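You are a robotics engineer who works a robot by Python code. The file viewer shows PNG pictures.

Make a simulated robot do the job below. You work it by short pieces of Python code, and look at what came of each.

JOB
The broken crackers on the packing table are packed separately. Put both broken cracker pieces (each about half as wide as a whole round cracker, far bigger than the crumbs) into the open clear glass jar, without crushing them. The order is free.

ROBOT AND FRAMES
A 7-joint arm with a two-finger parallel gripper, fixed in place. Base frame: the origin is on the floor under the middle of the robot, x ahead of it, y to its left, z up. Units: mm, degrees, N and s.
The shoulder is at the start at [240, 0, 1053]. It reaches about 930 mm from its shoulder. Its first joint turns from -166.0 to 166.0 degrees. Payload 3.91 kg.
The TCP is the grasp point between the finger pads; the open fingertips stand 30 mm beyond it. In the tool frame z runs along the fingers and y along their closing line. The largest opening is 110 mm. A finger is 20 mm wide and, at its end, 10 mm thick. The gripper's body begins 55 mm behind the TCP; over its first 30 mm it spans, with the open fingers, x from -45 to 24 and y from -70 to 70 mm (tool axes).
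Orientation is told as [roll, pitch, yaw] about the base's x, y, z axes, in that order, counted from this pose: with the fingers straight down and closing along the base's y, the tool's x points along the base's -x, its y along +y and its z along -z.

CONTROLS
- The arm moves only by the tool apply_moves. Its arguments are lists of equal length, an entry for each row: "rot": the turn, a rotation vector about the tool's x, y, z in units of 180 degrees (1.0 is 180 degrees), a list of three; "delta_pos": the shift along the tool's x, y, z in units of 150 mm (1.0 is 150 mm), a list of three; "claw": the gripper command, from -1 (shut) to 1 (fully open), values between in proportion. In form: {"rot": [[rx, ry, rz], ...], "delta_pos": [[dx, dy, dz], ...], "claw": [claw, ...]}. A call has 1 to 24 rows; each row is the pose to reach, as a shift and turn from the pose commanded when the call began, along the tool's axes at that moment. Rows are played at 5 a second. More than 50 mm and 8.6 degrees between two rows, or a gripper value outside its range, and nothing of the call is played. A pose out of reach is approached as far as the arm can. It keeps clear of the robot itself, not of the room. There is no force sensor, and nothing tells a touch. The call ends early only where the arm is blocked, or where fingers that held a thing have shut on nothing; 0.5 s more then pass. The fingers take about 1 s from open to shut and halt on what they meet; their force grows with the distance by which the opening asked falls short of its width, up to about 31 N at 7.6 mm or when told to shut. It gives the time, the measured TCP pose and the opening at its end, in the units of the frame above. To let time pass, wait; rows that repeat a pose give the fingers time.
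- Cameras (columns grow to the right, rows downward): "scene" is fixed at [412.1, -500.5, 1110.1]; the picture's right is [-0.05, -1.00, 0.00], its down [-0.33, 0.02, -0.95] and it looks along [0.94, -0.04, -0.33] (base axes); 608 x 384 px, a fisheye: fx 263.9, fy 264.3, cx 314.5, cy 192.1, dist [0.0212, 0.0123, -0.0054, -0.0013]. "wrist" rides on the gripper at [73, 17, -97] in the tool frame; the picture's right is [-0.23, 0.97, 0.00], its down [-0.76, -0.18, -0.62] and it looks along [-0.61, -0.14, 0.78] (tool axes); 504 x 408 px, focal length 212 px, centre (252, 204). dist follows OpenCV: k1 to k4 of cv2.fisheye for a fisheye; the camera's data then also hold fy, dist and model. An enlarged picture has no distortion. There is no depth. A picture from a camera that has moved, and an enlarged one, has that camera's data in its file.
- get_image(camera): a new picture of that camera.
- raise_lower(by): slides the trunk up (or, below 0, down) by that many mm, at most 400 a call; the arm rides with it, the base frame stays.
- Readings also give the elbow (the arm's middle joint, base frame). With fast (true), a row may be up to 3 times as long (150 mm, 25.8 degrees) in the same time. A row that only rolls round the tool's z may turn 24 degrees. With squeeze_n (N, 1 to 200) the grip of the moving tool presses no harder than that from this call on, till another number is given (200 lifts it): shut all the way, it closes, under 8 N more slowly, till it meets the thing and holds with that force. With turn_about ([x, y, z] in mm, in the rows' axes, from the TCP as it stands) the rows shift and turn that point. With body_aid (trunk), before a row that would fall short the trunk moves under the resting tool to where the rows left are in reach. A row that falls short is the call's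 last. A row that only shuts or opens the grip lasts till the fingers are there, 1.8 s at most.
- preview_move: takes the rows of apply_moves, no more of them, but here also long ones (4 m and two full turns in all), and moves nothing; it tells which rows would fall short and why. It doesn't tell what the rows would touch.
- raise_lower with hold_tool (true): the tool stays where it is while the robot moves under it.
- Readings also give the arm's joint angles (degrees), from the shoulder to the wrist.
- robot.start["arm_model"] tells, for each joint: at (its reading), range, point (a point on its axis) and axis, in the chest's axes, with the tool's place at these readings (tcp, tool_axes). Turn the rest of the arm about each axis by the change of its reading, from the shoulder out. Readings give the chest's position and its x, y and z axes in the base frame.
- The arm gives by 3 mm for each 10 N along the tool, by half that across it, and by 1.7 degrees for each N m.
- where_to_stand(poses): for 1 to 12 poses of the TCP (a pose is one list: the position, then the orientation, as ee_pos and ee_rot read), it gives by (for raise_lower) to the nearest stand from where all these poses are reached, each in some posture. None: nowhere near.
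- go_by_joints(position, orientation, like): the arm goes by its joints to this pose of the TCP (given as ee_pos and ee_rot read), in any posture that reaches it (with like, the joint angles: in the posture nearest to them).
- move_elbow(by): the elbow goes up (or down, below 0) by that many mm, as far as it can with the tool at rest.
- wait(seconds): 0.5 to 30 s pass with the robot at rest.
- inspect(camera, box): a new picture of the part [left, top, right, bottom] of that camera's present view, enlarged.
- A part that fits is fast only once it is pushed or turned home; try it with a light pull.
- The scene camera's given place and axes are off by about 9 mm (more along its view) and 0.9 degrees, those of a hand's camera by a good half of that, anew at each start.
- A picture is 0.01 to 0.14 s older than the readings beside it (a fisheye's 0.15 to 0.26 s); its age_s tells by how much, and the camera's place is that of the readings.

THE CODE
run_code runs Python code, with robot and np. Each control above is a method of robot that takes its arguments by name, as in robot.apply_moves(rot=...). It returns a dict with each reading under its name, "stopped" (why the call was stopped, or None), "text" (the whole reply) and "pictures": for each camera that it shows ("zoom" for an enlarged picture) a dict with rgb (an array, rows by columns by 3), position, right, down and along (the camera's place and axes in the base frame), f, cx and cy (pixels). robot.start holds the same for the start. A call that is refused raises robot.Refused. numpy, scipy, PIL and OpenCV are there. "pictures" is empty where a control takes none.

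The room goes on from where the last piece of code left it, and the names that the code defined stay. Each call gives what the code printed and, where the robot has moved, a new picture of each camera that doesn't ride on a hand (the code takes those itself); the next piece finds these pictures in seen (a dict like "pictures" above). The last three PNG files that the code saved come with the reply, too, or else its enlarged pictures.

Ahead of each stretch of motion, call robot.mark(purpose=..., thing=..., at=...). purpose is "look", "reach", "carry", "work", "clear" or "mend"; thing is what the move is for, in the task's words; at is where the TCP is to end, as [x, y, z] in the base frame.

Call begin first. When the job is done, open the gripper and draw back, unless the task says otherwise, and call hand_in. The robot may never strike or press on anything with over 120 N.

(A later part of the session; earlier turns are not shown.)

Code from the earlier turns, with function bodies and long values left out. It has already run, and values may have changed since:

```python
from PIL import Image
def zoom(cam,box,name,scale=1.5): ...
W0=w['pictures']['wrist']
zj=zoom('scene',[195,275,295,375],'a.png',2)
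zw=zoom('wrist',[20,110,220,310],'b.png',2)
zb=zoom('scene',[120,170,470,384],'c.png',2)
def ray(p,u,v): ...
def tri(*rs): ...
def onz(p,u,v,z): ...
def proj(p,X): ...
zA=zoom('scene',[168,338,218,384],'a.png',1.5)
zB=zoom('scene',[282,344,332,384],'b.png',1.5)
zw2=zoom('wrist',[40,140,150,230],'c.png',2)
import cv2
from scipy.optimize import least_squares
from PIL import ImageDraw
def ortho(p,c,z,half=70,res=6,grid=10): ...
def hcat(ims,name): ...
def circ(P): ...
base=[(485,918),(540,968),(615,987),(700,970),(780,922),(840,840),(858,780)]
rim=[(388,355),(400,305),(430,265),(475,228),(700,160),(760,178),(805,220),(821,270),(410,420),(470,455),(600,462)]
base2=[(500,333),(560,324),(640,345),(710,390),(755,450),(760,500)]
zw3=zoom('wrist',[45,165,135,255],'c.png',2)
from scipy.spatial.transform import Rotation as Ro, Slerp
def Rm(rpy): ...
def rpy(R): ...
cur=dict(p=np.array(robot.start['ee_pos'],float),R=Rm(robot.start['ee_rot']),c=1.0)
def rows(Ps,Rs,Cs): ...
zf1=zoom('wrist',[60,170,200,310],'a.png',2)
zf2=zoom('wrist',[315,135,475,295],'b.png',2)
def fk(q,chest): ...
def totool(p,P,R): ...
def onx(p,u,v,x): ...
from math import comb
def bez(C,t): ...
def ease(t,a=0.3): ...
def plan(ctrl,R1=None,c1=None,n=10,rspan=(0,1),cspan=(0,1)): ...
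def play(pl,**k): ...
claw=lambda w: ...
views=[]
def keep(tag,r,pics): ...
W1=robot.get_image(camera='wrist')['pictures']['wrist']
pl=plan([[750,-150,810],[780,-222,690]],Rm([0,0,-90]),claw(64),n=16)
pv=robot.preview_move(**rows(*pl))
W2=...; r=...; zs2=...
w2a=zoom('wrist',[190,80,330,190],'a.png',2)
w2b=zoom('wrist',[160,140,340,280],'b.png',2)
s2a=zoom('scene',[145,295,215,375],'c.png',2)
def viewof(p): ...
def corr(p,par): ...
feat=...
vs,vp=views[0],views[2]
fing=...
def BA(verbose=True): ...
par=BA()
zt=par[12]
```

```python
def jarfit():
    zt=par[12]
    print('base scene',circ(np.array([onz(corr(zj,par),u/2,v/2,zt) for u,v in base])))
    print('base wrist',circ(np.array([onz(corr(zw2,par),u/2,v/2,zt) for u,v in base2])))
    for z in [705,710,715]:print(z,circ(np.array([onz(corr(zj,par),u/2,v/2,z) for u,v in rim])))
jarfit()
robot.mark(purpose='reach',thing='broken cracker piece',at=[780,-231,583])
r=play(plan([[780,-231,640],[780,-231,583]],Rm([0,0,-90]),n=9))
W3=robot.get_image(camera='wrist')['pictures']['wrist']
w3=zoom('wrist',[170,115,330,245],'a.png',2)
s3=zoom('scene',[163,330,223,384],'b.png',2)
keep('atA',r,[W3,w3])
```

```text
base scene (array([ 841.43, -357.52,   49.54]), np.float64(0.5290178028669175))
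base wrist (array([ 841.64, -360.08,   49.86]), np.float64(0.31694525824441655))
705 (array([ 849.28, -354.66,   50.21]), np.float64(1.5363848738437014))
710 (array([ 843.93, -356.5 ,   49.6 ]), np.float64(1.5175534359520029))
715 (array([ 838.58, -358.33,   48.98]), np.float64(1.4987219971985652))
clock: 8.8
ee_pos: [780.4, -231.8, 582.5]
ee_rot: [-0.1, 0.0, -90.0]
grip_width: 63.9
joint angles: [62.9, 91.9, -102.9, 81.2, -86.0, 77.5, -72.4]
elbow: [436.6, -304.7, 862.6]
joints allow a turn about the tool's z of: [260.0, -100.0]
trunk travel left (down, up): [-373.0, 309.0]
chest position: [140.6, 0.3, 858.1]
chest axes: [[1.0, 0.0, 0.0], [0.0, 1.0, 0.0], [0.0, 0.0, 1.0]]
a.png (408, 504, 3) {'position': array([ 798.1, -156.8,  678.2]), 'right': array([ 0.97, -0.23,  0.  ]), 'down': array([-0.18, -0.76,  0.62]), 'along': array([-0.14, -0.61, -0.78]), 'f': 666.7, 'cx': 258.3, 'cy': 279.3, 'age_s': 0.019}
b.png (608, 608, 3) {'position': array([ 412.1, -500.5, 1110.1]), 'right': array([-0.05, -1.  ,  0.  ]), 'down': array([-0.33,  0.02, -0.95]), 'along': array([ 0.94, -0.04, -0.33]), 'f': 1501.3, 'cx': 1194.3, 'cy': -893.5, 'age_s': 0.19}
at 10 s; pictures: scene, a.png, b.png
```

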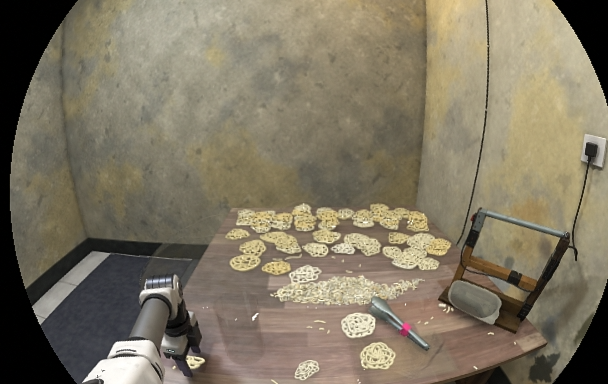

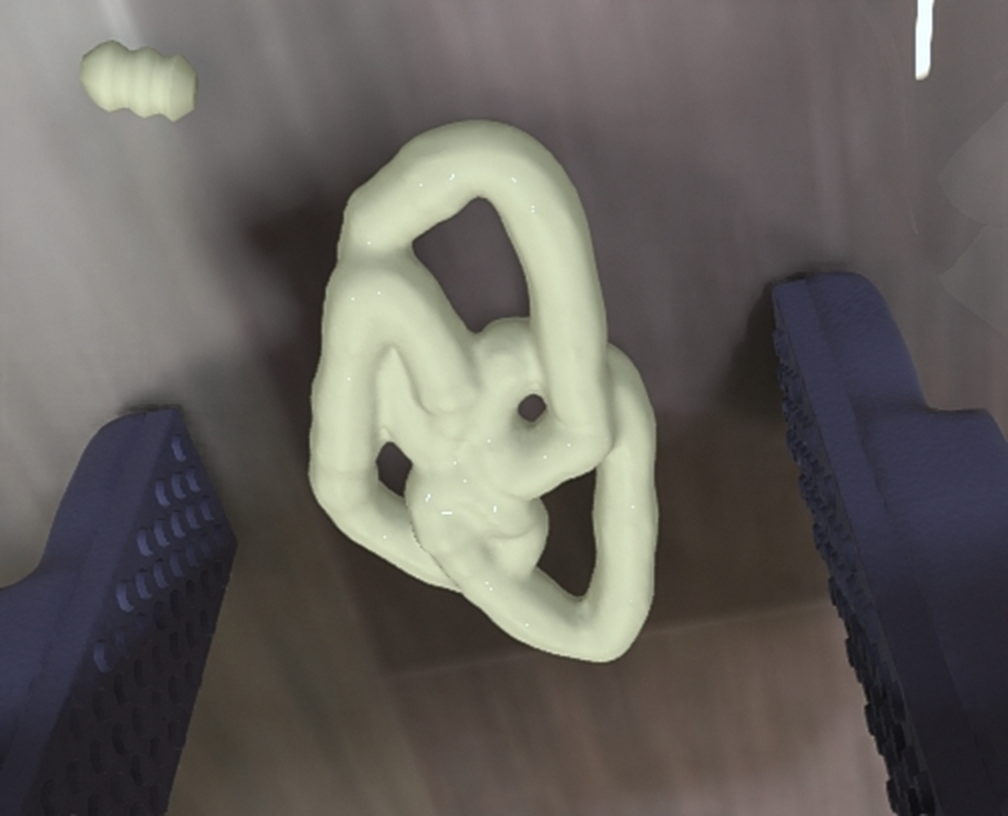

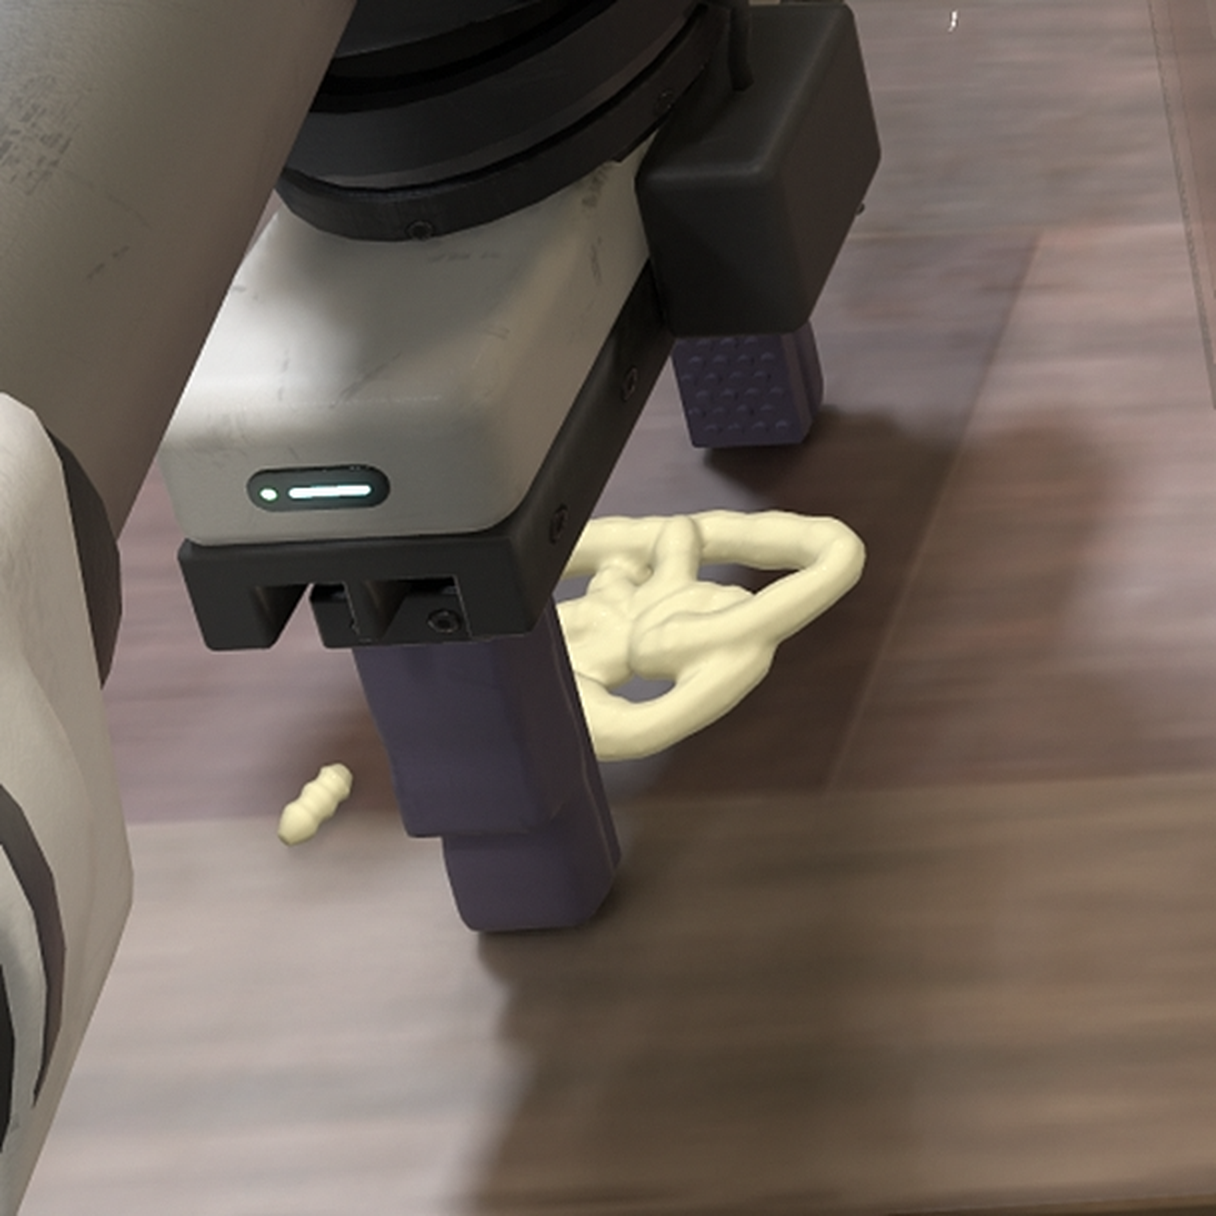

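```python
va=views[-1]
feat['cr'][1].append((w3,139,82,2));feat['F2'][1].append((w3,385,674,2))
fing+=[(1,1,va,w3,773,287,2),(1,-1,va,w3,180,406,2),(-1,-1,va,w3,238,541,2),(1,1,va,s3,694,447,2),(-1,1,va,s3,804,444,2),(-1,-1,va,s3,622,857,2)]
par=BA(False)
gap=583-30-par[12];print('gap',gap)
dz=-max(0,gap-2.5)
robot.mark(purpose='reach',thing='broken cracker piece',at=[780,-231,float(583+dz)])
P=cur['p']+[0,0,dz]
r=play(([P],[cur['R']],[-1]),squeeze_n=4)
if r['grip_width']>40:
    r=robot.wait(seconds=1.0);print(r['text'])
w4=zoom('wrist',[170,115,330,245],'a.png',2)
keep('gripA',r,[w4])
```

```text
[  1.28  -3.9    3.86  -0.53  -0.27  -0.17   2.89   3.54   0.06  -0.06
   0.63  -0.53 548.05  29.83   9.81   0.52] 
 [3.38 3.91 3.42 0.27 0.25 0.29 0.67 0.32 1.86 0.08 0.15 0.16 1.99 1.75
 0.19 0.27]
gap 4.95486175618089
clock: 10.8
ee_pos: [781.9, -231.7, 580.0]
ee_rot: [-0.1, 0.0, -89.9]
grip_width: 50.8
joint angles: [62.7, 91.8, -103.0, 80.9, -86.1, 77.4, -72.5]
elbow: [435.5, -302.9, 863.7]
joints allow a turn about the tool's z of: [260.0, -100.0]
trunk travel left (down, up): [-373.0, 309.0]
chest position: [140.6, 0.3, 858.1]
chest axes: [[1.0, 0.0, 0.0], [0.0, 1.0, 0.0], [0.0, 0.0, 1.0]]
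clock: 11.8
ee_pos: [781.9, -232.1, 580.0]
ee_rot: [-0.1, 0.0, -89.9]
grip_width: 40.1
joint angles: [62.7, 91.8, -103.0, 80.9, -86.1, 77.4, -72.6]
elbow: [435.5, -302.9, 863.7]
trunk travel left (down, up): [-373.0, 309.0]
chest position: [140.6, 0.3, 858.1]
chest axes: [[1.0, 0.0, 0.0], [0.0, 1.0, 0.0], [0.0, 0.0, 1.0]]
a.png (408, 504, 3) {'position': array([ 798.6, -158.1,  678.9]), 'right': array([ 0.97, -0.23, -0.  ]), 'down': array([-0.18, -0.76,  0.62]), 'along': array([-0.14, -0.61, -0.78]), 'f': 666.7, 'cx': 258.3, 'cy': 279.3, 'age_s': 0.045}
at 12 s; pictures: scene, a.png
```

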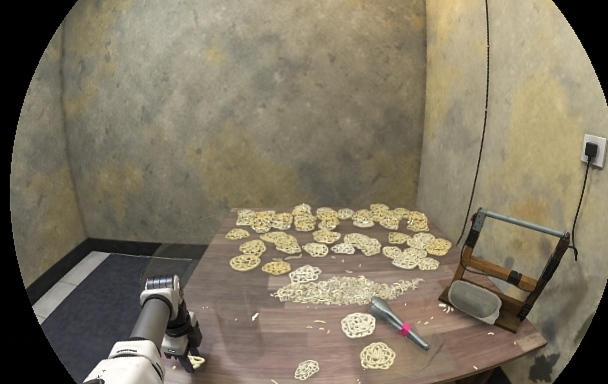

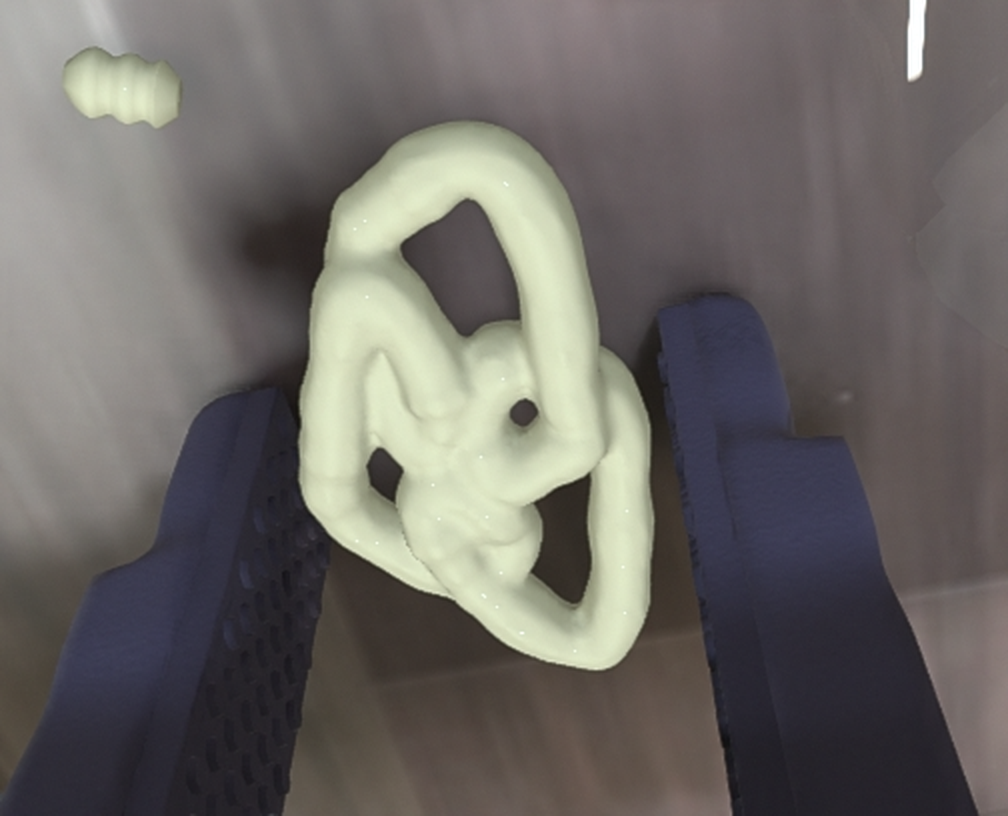

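```python
r=robot.wait(seconds=0.5);print(r['text'])
w4=zoom('wrist',[170,115,330,245],'a.png',2)
keep('gripA2',r,[w4])
jarfit()
ortho(corr(w4,par),(780,-231),par[12]+7,50,8).save('b.png')
```

```text
clock: 12.6
ee_pos: [781.9, -232.1, 580.0]
ee_rot: [-0.1, 0.0, -89.9]
grip_width: 40.1
joint angles: [62.7, 91.8, -103.0, 80.9, -86.1, 77.4, -72.6]
elbow: [435.5, -302.9, 863.7]
trunk travel left (down, up): [-373.0, 309.0]
chest position: [140.6, 0.3, 858.1]
chest axes: [[1.0, 0.0, 0.0], [0.0, 1.0, 0.0], [0.0, 0.0, 1.0]]
a.png (408, 504, 3) {'position': array([ 798.6, -158.2,  679. ]), 'right': array([ 0.97, -0.23, -0.  ]), 'down': array([-0.18, -0.76,  0.62]), 'along': array([-0.14, -0.61, -0.78]), 'f': 666.7, 'cx': 258.3, 'cy': 279.3, 'age_s': 0.02}
base scene (array([ 841.7 , -357.71,   49.64]), np.float64(0.5263761210415794))
base wrist (array([ 841.76, -360.03,   49.92]), np.float64(0.3402499104613739))
705 (array([ 849.29, -354.87,   50.2 ]), np.float64(1.5754532206813678))
710 (array([ 843.96, -356.7 ,   49.58]), np.float64(1.556191495450463))
715 (array([ 838.63, -358.53,   48.97]), np.float64(1.5369297697770463))
at 13 s; pictures: scene, a.png, b.png
```

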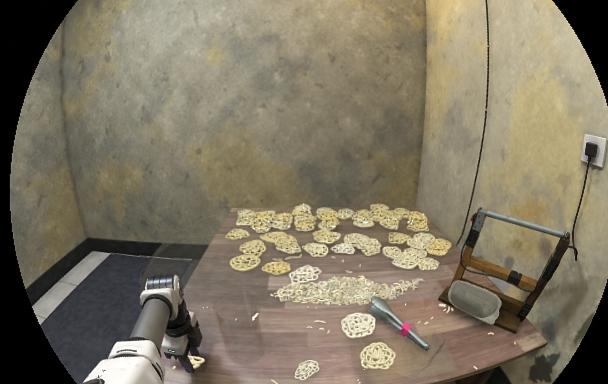

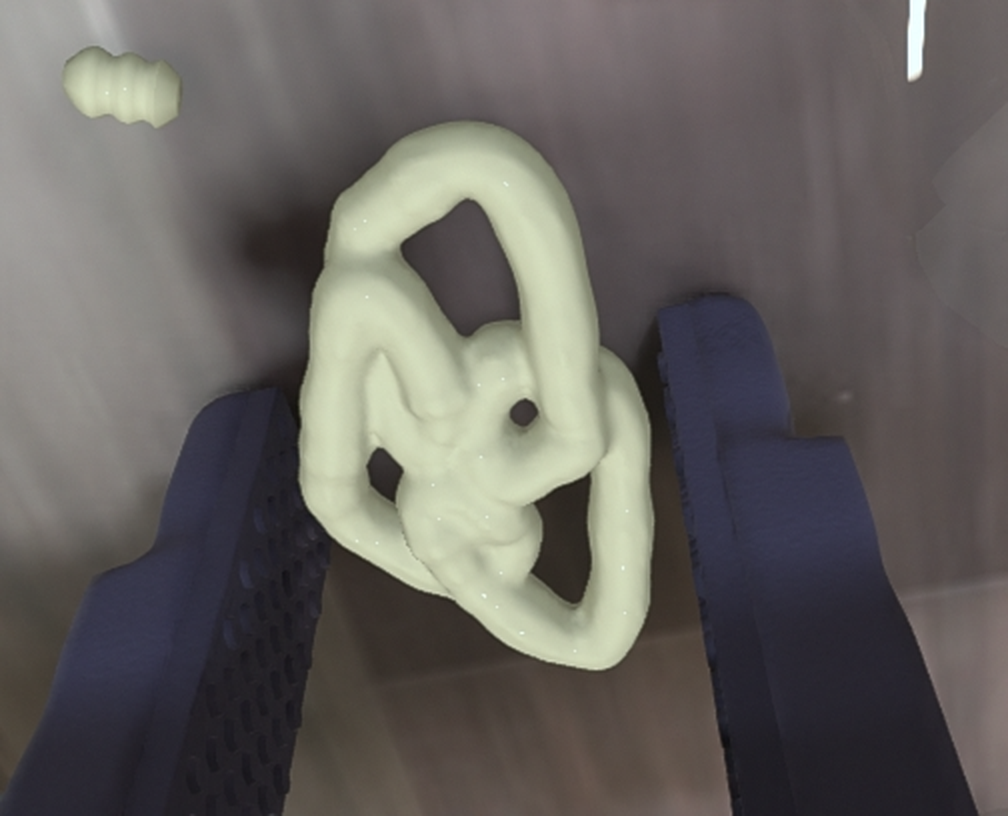

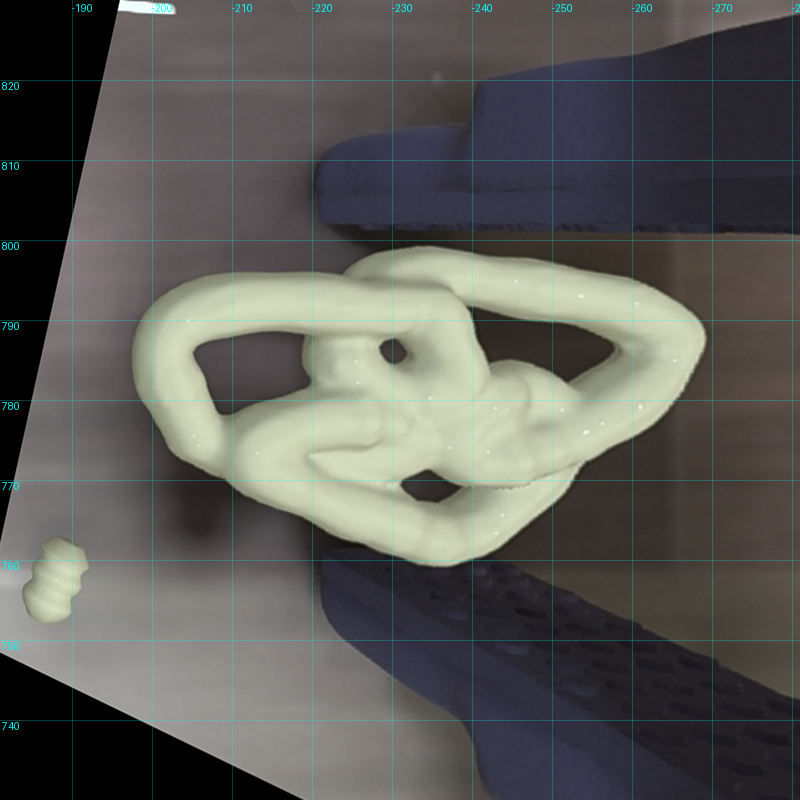

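```python
JC=np.array([842.,-359.]);ZR=711.
RJ=Rm([0,-3,-45])
def tcp_for_tip(tip,R): return np.array(tip,float)-R[:,2]*30
over=tcp_for_tip([*JC,ZR+25],RJ)
def mask(p):
    a=p['rgb'].astype(int);return (a[...,1]>150)&(a[...,1]-a[...,2]>12)&(a[...,1]>=a[...,0]-4)
robot.mark(purpose='carry',thing='broken cracker piece',at=over.round().tolist())
r=play(plan([cur['p']+[0,0,30]],n=4))
w5=zoom('wrist',[170,115,330,245],'a.png',2);keep('liftA',r,[w5])
m4,m5=mask(w4),mask(w5);iou=(m4&m5).sum()/(m4|m5).sum();print('iou',iou)
if iou>0.8 and r['grip_width']>35:
    pl=plan([[780,-231,775],[778,-228,790],over+[-25,45,10],over],RJ,n=16,rspan=(0.3,1))
    for p in pl[0]:print(p,np.hypot(*(p[:2]-JC)).round(),(p[2]-33-ZR).round())
    print(robot.preview_move(**rows(*pl))['text'])
    assert all(np.hypot(*(p[:2]-JC))>100 or p[2]-33-ZR>15 for p in pl[0])
    r=play(pl)
    W6=robot.get_image(camera='wrist')['pictures']['wrist']
    w6=zoom('wrist',[150,85,360,255],'a.png',2);keep('overJ',r,[W6,w6])
    Image.fromarray(W6['rgb']).resize((1008,816),Image.LANCZOS).save('b.png')
    s6=zoom('scene',[195,255,285,345],'c.png',2)
```

```text
clock: 13.7
ee_pos: [779.7, -230.4, 609.9]
ee_rot: [0.0, 0.0, -89.9]
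grip_width: 40.1
joint angles: [63.3, 94.2, -101.2, 82.1, -84.3, 79.5, -72.2]
elbow: [431.6, -303.9, 882.3]
joints allow a turn about the tool's z of: [250.0, -100.0]
trunk travel left (down, up): [-373.0, 309.0]
chest position: [140.5, 0.3, 858.1]
chest axes: [[1.0, 0.0, 0.0001], [0.0, 1.0, 0.0], [-0.0001, 0.0, 1.0]]
a.png (408, 504, 3) {'position': array([ 797.9, -156.1,  707.7]), 'right': array([ 0.97, -0.23,  0.  ]), 'down': array([-0.18, -0.76,  0.62]), 'along': array([-0.14, -0.61, -0.78]), 'f': 666.7, 'cx': 258.3, 'cy': 279.3, 'age_s': 0.027}
iou 0.9112216144538372
[ 780.   -231.    613.16] 142.0 -131.0
[ 780.   -231.    621.01] 142.0 -123.0
[ 779.99 -230.99  634.1 ] 142.0 -110.0
[ 780.   -231.03  652.42] 142.0 -92.0
[ 780.09 -231.29  675.86] 142.0 -68.0
[ 780.45 -232.21  700.96] 141.0 -43.0
[ 781.48 -234.67  725.93] 138.0 -18.0
[ 784.24 -240.99  750.01] 131.0 6.0
[ 790.93 -255.86  768.59] 115.0 25.0
[ 800.96 -277.61  775.5 ] 91.0 31.0
[ 811.69 -300.3   775.49] 66.0 31.0
[ 821.89 -321.25  772.96] 43.0 29.0
[ 830.03 -337.42  770.17] 25.0 26.0
[ 835.98 -348.85  767.9 ] 12.0 24.0
[ 839.65 -355.64  766.45] 4.0 22.0
[ 840.89 -357.89  765.96] 2.0 22.0
every row is in reach
clock: 17.2
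ee_pos: [842.9, -356.8, 766.4]
ee_rot: [0.1, -2.9, -45.1]
grip_width: 40.1
joint angles: [51.3, 101.1, -93.3, 41.2, -81.7, 93.8, -144.8]
elbow: [489.4, -253.7, 926.4]
joints allow a turn about the tool's z of: [320.0, -20.0]
trunk travel left (down, up): [-373.0, 309.0]
chest position: [140.6, 0.3, 858.1]
chest axes: [[1.0, 0.0, -0.0001], [0.0, 1.0, -0.0001], [0.0001, 0.0001, 1.0]]
a.png (408, 504, 3) {'position': array([ 798.6, -289.4,  859.9]), 'right': array([0.85, 0.53, 0.01]), 'down': array([ 0.39, -0.64,  0.66]), 'along': array([ 0.35, -0.56, -0.75]), 'f': 509.8, 'cx': 244.8, 'cy': 285.6, 'age_s': 0.035}
c.png (608, 608, 3) {'position': array([ 412.1, -500.5, 1110.1]), 'right': array([-0.05, -1.  ,  0.  ]), 'down': array([-0.33,  0.02, -0.95]), 'along': array([ 0.94, -0.04, -0.33]), 'f': 1338.4, 'cx': 745.6, 'cy': -325.6, 'age_s': 0.204}
at 17 s; pictures: scene, a.png, b.png, c.png
```

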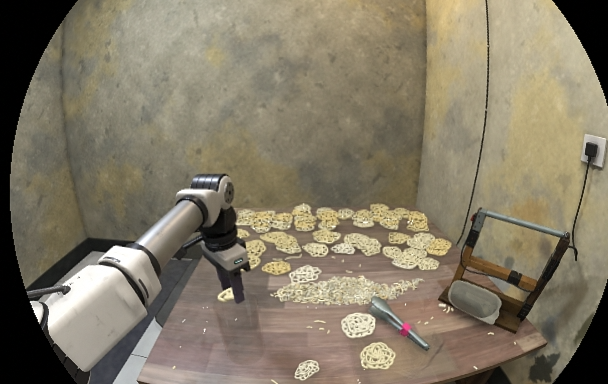

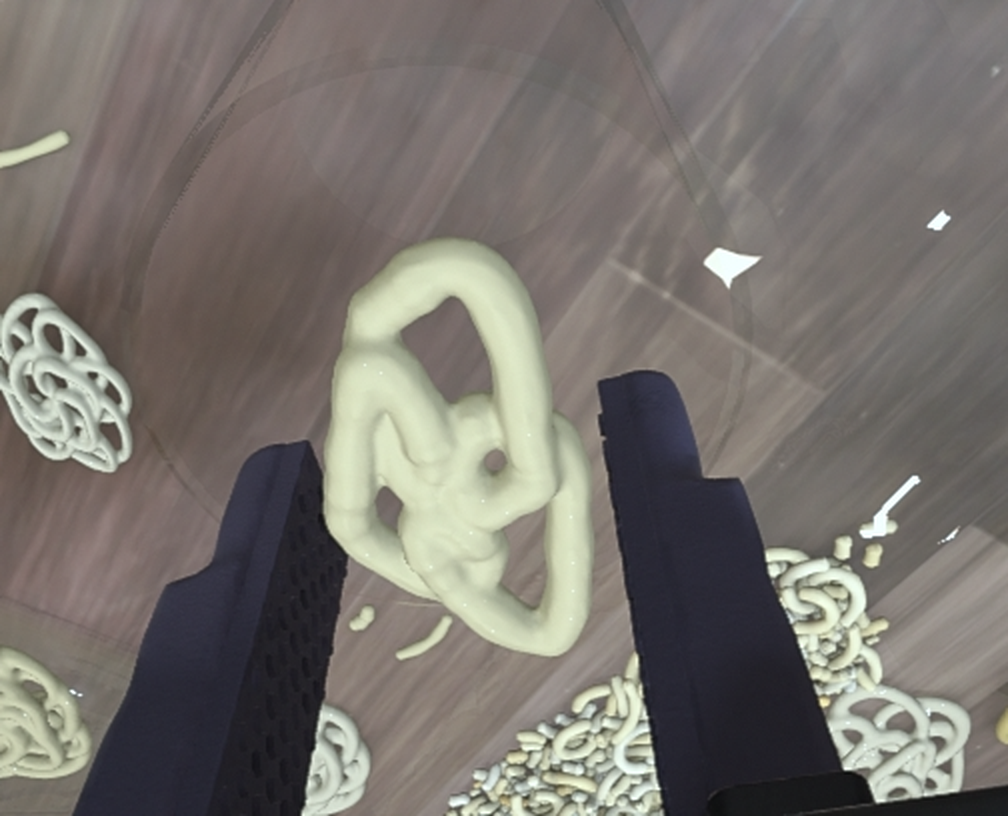

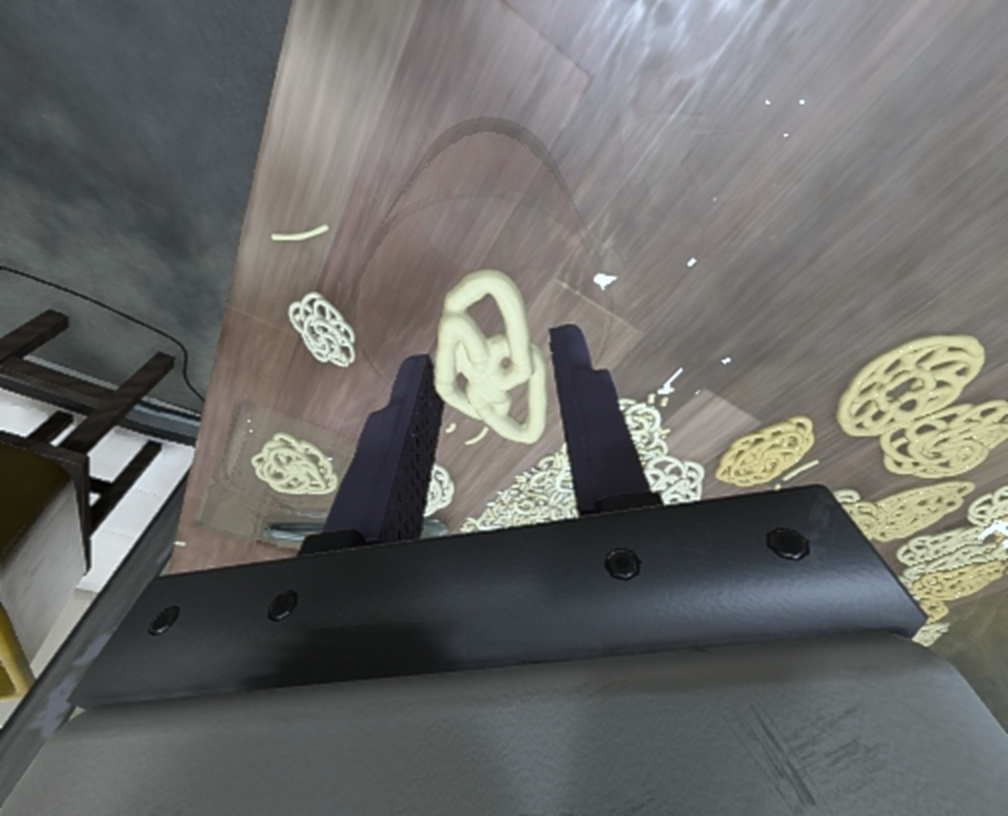

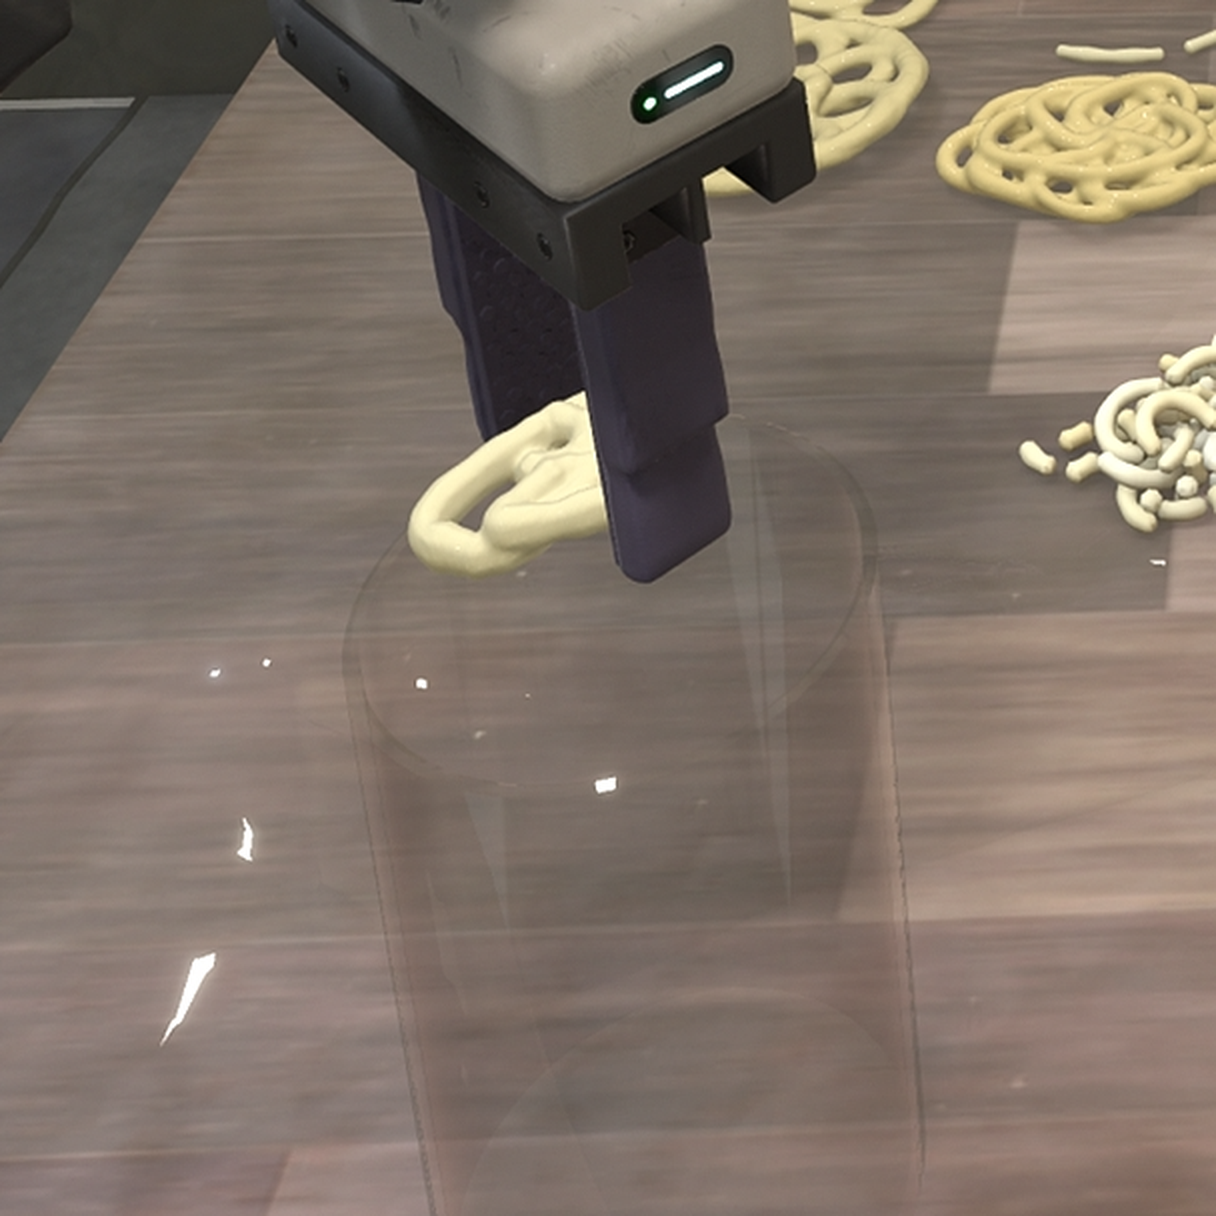

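```python
vo=views[-1]
w6B=zoom('wrist',[115,105,205,195],'c.png',2);vo['pics'].append(w6B)
inner=[(225,112),(300,80),(420,64),(520,77),(620,130),(730,290),(733,360),(720,420),(143,310),(153,245),(160,440),(200,495)]
for z in [706,709,712,715]:print(z,circ(np.array([onz(corr(w6,par),u/2,v/2,z) for u,v in inner])))
def overlay(p,curves,name,sc=2,clahe=True):
    rgb=p['rgb']
    if clahe:
        lab=cv2.cvtColor(rgb,cv2.COLOR_RGB2LAB);lab[...,0]=cv2.createCLAHE(4,(6,6)).apply(lab[...,0]);rgb=cv2.cvtColor(lab,cv2.COLOR_LAB2RGB)
    im=Image.fromarray(rgb);im=im.resize((im.width*sc,im.height*sc),Image.LANCZOS);d=ImageDraw.Draw(im)
    for X in curves:
        for u,v in proj(corr(p,par),X)*sc:d.ellipse([u-1.5,v-1.5,u+1.5,v+1.5],fill='red')
    im.save(name)
def ring(c,r,z,n=48):
    a=np.linspace(0,2*np.pi,n,endpoint=False);return np.c_[c[0]+r*np.cos(a),c[1]+r*np.sin(a),np.full(n,z)]
overlay(w6,[ring(JC,46.5,ZR)],'a.png')
hcat([ortho(corr(p,par),(778,-507),par[12]+12,50,5) for p in (zB,zw2,w6B)],'b.png')
print(totool(w6,vo['P'],vo['R'])['position'], totool(w6,cur['p'],cur['R'])['position'])
print(fk(r['joint angles'],np.array(r['chest position']))[0],cur['p'])
```

```text
c.png (408, 504, 3) {'position': array([ 798.6, -289.4,  859.9]), 'right': array([0.85, 0.53, 0.01]), 'down': array([ 0.39, -0.64,  0.66]), 'along': array([ 0.35, -0.56, -0.75]), 'f': 963.0, 'cx': 669.1, 'cy': 448.8, 'age_s': 0.035}
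706 (array([ 840.16, -364.02,   50.42]), np.float64(1.9273196268007098))
709 (array([ 839.35, -362.48,   49.43]), np.float64(1.8897020721576396))
712 (array([ 838.55, -360.93,   48.45]), np.float64(1.8520845167518019))
715 (array([ 837.75, -359.39,   47.47]), np.float64(1.8144669615194147))
[ 74.18  16.37 -97.35] [ 73.31  18.53 -97.91]
[ 842.68 -356.06  765.43] [ 840.89 -357.89  765.96]
at 17 s; pictures: c.png, a.png, b.png
```

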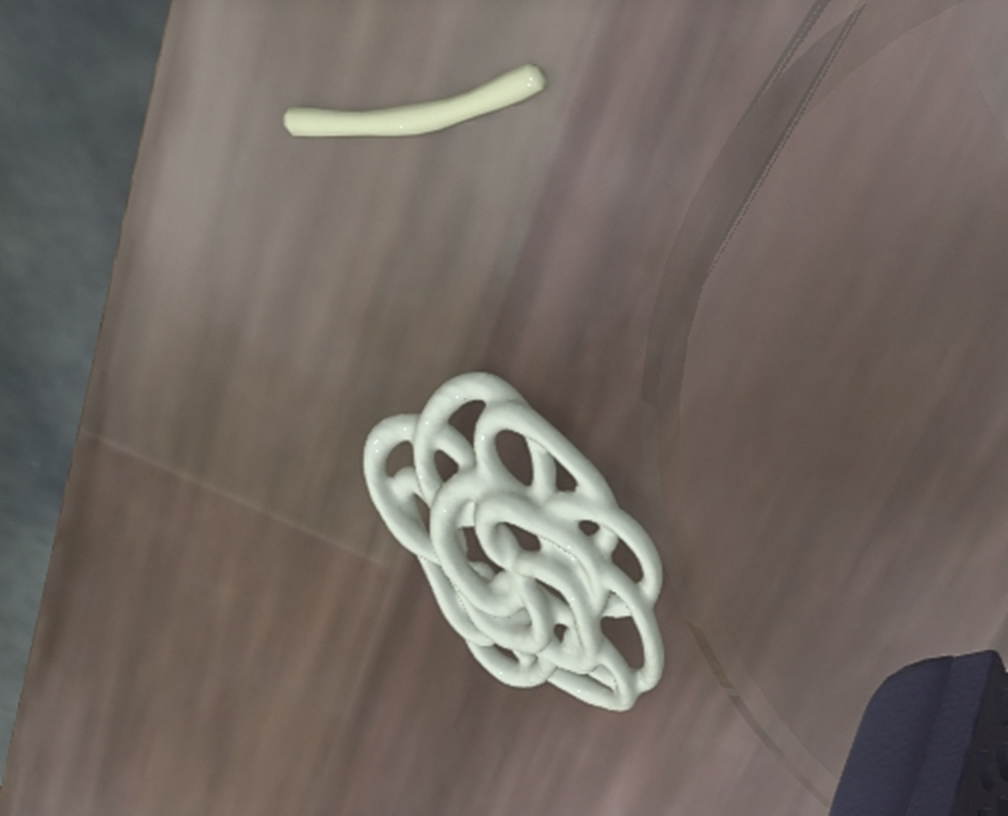

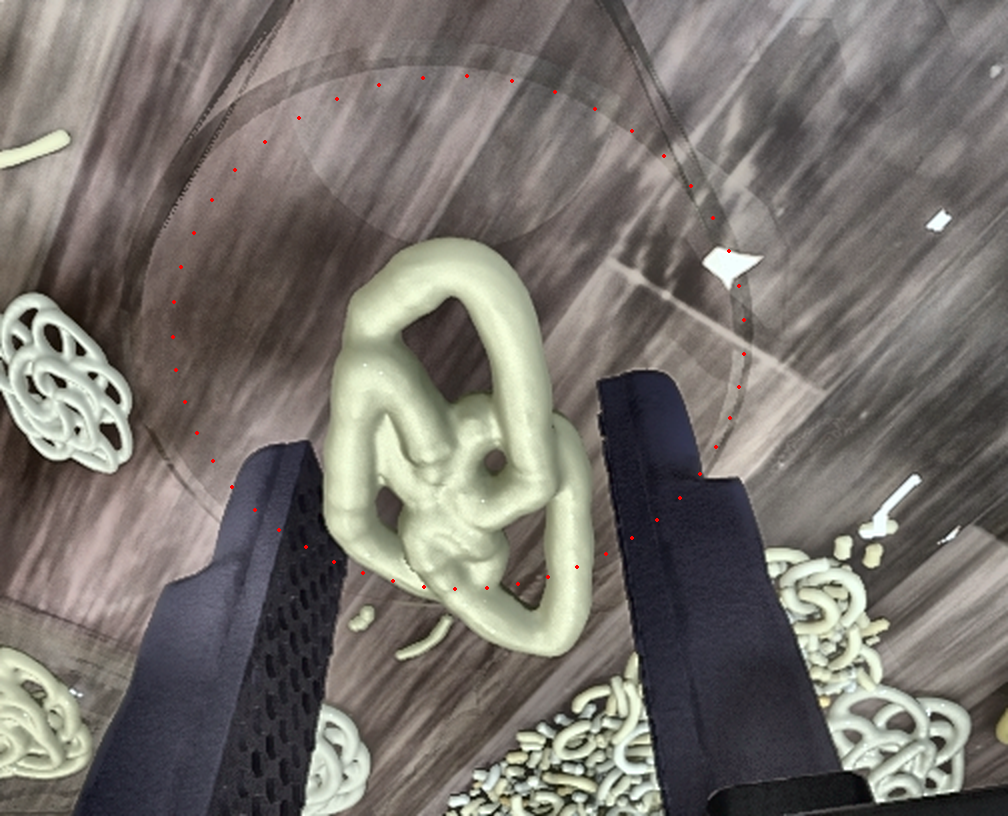

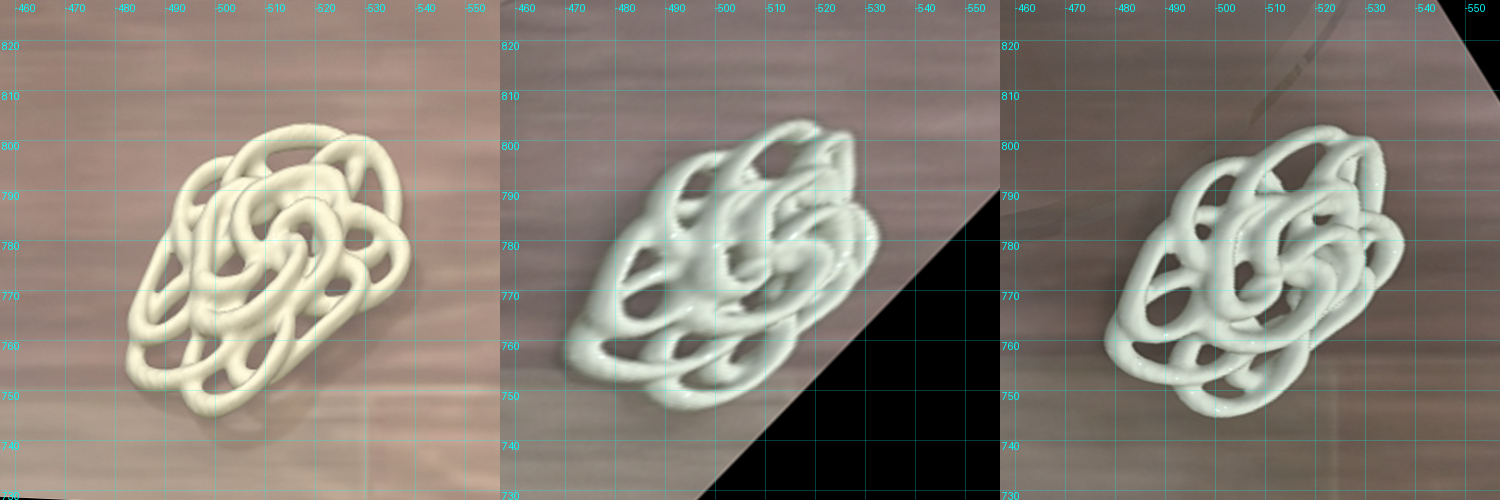

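```python
r1=zoom('wrist',[160,85,260,205],'a.png',2);r2=zoom('wrist',[240,85,340,205],'b.png',2);vo['pics']+=[r1,r2]
def fingerpts(v,P=None):
    P=v['P'] if P is None else P
    X=[]
    for sy in(1,-1):
        for sx in(1,-1):
            for z in np.arange(30,-50,-10):X.append([sx*9.8,sy*(v['w']/2+.5),z])
    return P+np.array(X)@v['R'].T
c2=np.array([838.3,-360.4])
overlay(r1,[ring(c2,47.5,713)],'a.png');overlay(r2,[ring(c2,47.5,713)],'b.png')
overlay(s6,[ring(c2,47.5,713),fingerpts(vo)],'c.png')
```

```text
a.png (408, 504, 3) {'position': array([ 798.6, -289.4,  859.9]), 'right': array([0.85, 0.53, 0.01]), 'down': array([ 0.39, -0.64,  0.66]), 'along': array([ 0.35, -0.56, -0.75]), 'f': 722.2, 'cx': 394.8, 'cy': 404.6, 'age_s': 0.035}
b.png (408, 504, 3) {'position': array([ 798.6, -289.4,  859.9]), 'right': array([0.85, 0.53, 0.01]), 'down': array([ 0.39, -0.64,  0.66]), 'along': array([ 0.35, -0.56, -0.75]), 'f': 722.2, 'cx': 122.8, 'cy': 404.6, 'age_s': 0.035}
at 17 s; pictures: a.png, b.png, c.png
```

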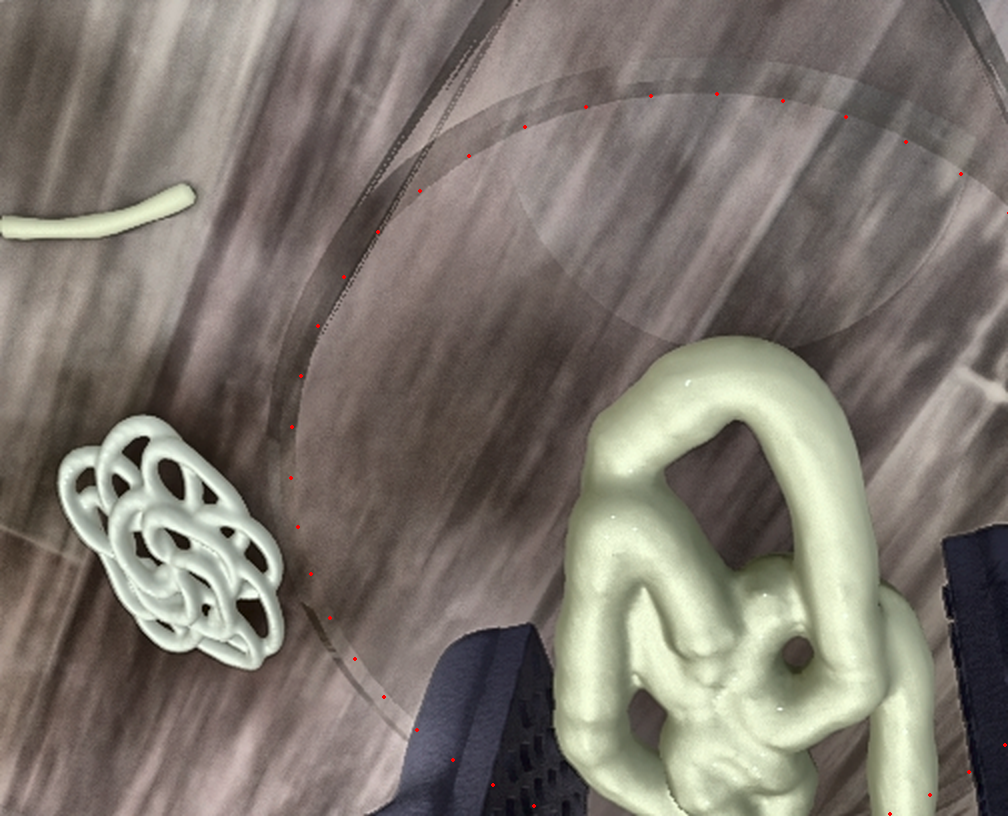

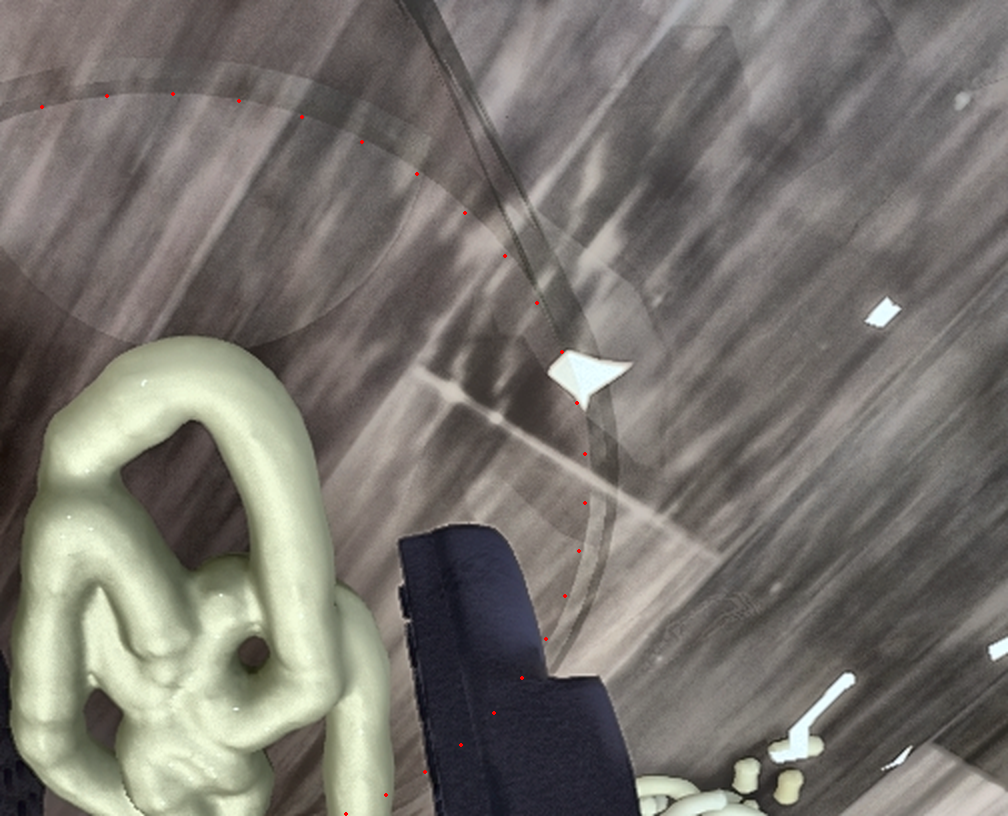

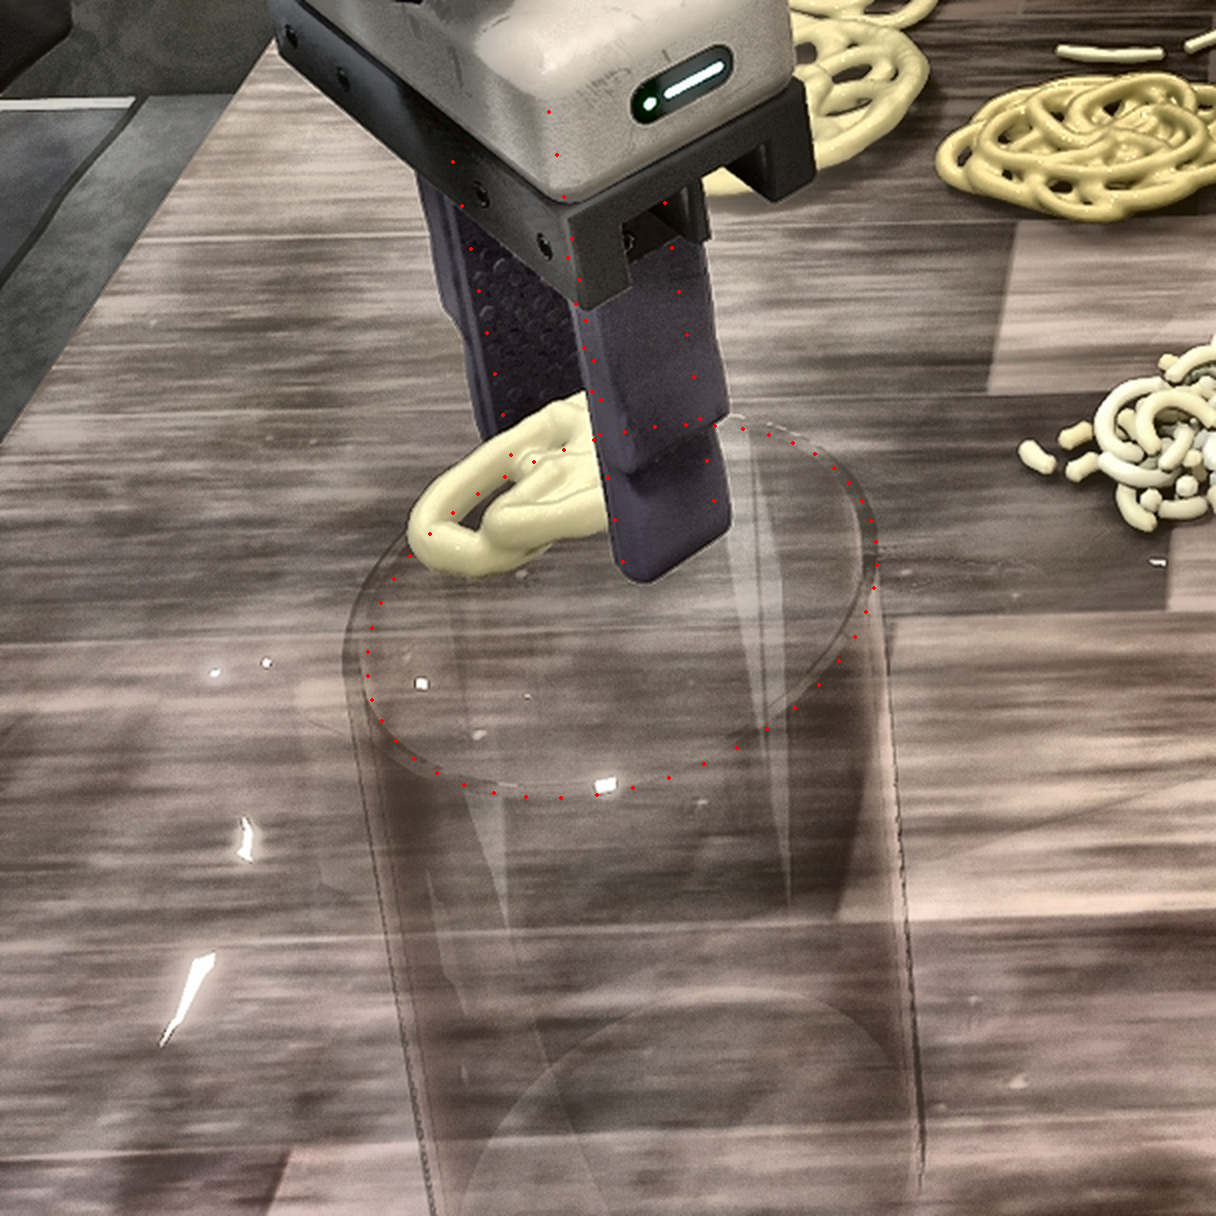

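```python
feat['l1'][1].append((w6B,532,79,2))
feat['l2']=(None,[(w6B,296,122,2),(zw2,117,208,2),(zs2,1165,887,2)])
feat['G']=(0,[(zB,607,726,1.5),(w6B,388,568,2)])
feat['c3'][1].append((w6,429,644,2));feat['F1'][1].append((W6,593,80,2))
fing+=[(1,-1,vo,s6,618,563,2),(1,1,vo,r2,400,540,2),(1,-1,vo,r1,532,624,2)]
rimobs=[(s6,u,v,2) for u,v in [(362,655),(372,712),(420,760),(500,785),(605,781),(763,716),(820,658),(857,580),(860,520),(843,480)]]+[(r1,u,v,2) for u,v in [(717,94),(585,106),(470,156),(303,376),(294,440),(325,618),(380,697)]]+[(r2,u,v,2) for u,v in [(417,174),(588,430),(590,500),(570,596),(550,639)]]
baseobs=[(zj,u,v,2) for u,v in base]+[(zw2,u,v,2) for u,v in base2]+[(W6,487,117,2),(W6,450,130,2),(W6,530,135,2)]
T0=[totool(v['pics'][0],v['P'],v['R']) for v in views]
CP=np.mean([t['position'] for t in T0],0);CR=Ro.from_matrix([np.c_[t['right'],t['down'],t['along']] for t in T0]).mean().as_matrix();print(CP)
def BA2(use):
    names=list(feat);nv=len(use)
    x0=np.r_[par[:16],840,-360,712,47,50,np.zeros(6*nv),np.concatenate([tri(*[ray(corr(p,par),u/s,v/s) for p,u,v,s in feat[n][1]])[0] for n in names])]
    def pose(v,x):
        i=[k for k,q in enumerate(use) if q is v][0];d=x[21+6*i:27+6*i]
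        P=(v['P']+v['pics'][0]['position']-v['R']@CP)/2
        return P+d[:3],Ro.from_rotvec(np.radians(d[3:])).as_matrix()@v['R']
    def cam(p,x):
        v=viewof(p)
        if v is None:return corr(p,x)
        P,R=pose(v,x);q=dict(p);q['position']=P+R@(CP+x[6:9]);M=R@Ro.from_rotvec(np.radians(x[9:12])).as_matrix()@CR
        q['right'],q['down'],q['along']=M.T;return q
    def e(p,u,v,s,X,x,a,b):
        o,d=ray(cam(p,x),u/s,v/s);D=X-o;return (D-d*(D@d))/(a+b*np.linalg.norm(D))
    def res(x,pr=False):
        R=[x[0:3]/7,x[3:6]/0.6,x[6:9]/4,x[9:12]/0.4,[(x[13]-29.8)/1,(x[14]-10)/0.5,(x[15]-.3)/.5],x[21:21+6*nv]/np.tile([.8,.8,.8,.12,.12,.12],nv)]
        k=21+6*nv
        for i,n in enumerate(names):
            X=x[k+3*i:k+3+3*i]
            if feat[n][0] is not None:R.append([(X[2]-x[12]-feat[n][0])/0.2])
            es=[e(*ob,X,x,0.3,0.0012) for ob in feat[n][1]];R+=es
            if pr:print(n,X,np.array([np.linalg.norm(k) for k in es]))
        F=[]
        for sx,sy,v,*ob in fing:
            P,Rr=pose(v,x);F.append(e(*ob,P+Rr@np.array([sx*x[14],sy*(v['w']/2+x[15]),x[13]]),x,0.3,0.0005))
        a=[(np.hypot(*(onz(cam(p,x),u/s,v/s,x[18])[:2]-x[16:18]))-x[19])/0.7 for p,u,v,s in rimobs]
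        b=[(np.hypot(*(onz(cam(p,x),u/s,v/s,x[12]+1)[:2]-x[16:18]))-x[20])/1.2 for p,u,v,s in baseobs]
        if pr:print(np.linalg.norm(F,axis=1),np.array(a),np.array(b),sep='\n')
        return np.concatenate(R+F+[a,b])
    sol=least_squares(res,x0);x=sol.x;sd=np.sqrt(np.diag(np.linalg.inv(sol.jac.T@sol.jac)));res(x,True)
    print(x[:21],'\n',sd[:21])
    for v in use:P,R=pose(v,x);print(v['tag'],P,rpy(R))
    return x,lambda p:cam(p,x)
x2,cam2=BA2([vs,vp,va,vo]);print(cur['p'])
```

```text
[ 73.6   17.02 -97.17]
F1 [ 855.1  -268.61  548.19] [0.49 0.63 0.37 0.78]
F2 [ 757.52 -268.8   548.19] [0.62 0.75 0.74 0.57]
F3 [ 820.79 -237.73  548.19] [0.28 0.25 0.66]
cr [ 757.71 -187.38  552.29] [0.28 0.72 0.08 0.46]
l1 [ 750.3  -430.8   550.36] [0.13 0.27 0.44 0.08]
corner [ 699.89 -100.03  548.17] [0.43 0.17 0.6 ]
c3 [ 942.29 -552.44  551.81] [0.91 0.45 0.8 ]
wh2 [1235.24 -292.27  555.67] [0.04 0.04]
l2 [ 721.75 -455.42  551.99] [0.29 0.41 0.22]
G [ 753.94 -532.    548.19] [0.54 0.38]
[0.87 0.25 0.38 2.17 0.11 0.51 1.03 0.12 0.81 0.33 0.26 0.87 1.24 0.23
 0.48 0.19 0.49 0.19 0.55]
[-0.57  0.35  0.29 -0.1  -0.15  0.77 -0.36 -1.07  0.03  0.89  0.1   0.38
  0.15 -0.17 -0.39  0.54  0.18 -0.15  0.1  -0.14 -0.25 -0.43]
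[ 0.55 -0.47 -0.41 -0.31  0.24 -0.01  0.08 -0.11 -0.35 -0.64 -0.21  0.57
  0.65  0.82  0.07 -0.48]
[   0.04   -4.79    4.24   -0.43   -0.25   -0.29    2.93    3.88    1.53
    0.03    0.53   -0.36  548.19   29.78    9.73    0.7   839.27 -358.97
  713.47   47.08   48.99] 
 [2.58 2.39 2.55 0.16 0.22 0.2  0.52 0.38 1.09 0.12 0.15 0.13 1.31 0.96
 0.12 0.18 0.65 0.66 1.22 0.25 0.5 ]
start [ 647.26  159.65 1019.8 ] [ 0.01  0.   -0.04]
preA [ 781.73 -221.85  689.81] [  0.2    0.07 -90.08]
atA [ 780.52 -231.52  581.72] [ -0.11  -0.01 -90.01]
overJ [ 842.81 -356.34  765.85] [  0.14  -2.82 -45.1 ]
[ 840.89 -357.89  765.96]
at 17 s; pictures: none, as the robot has not moved
```

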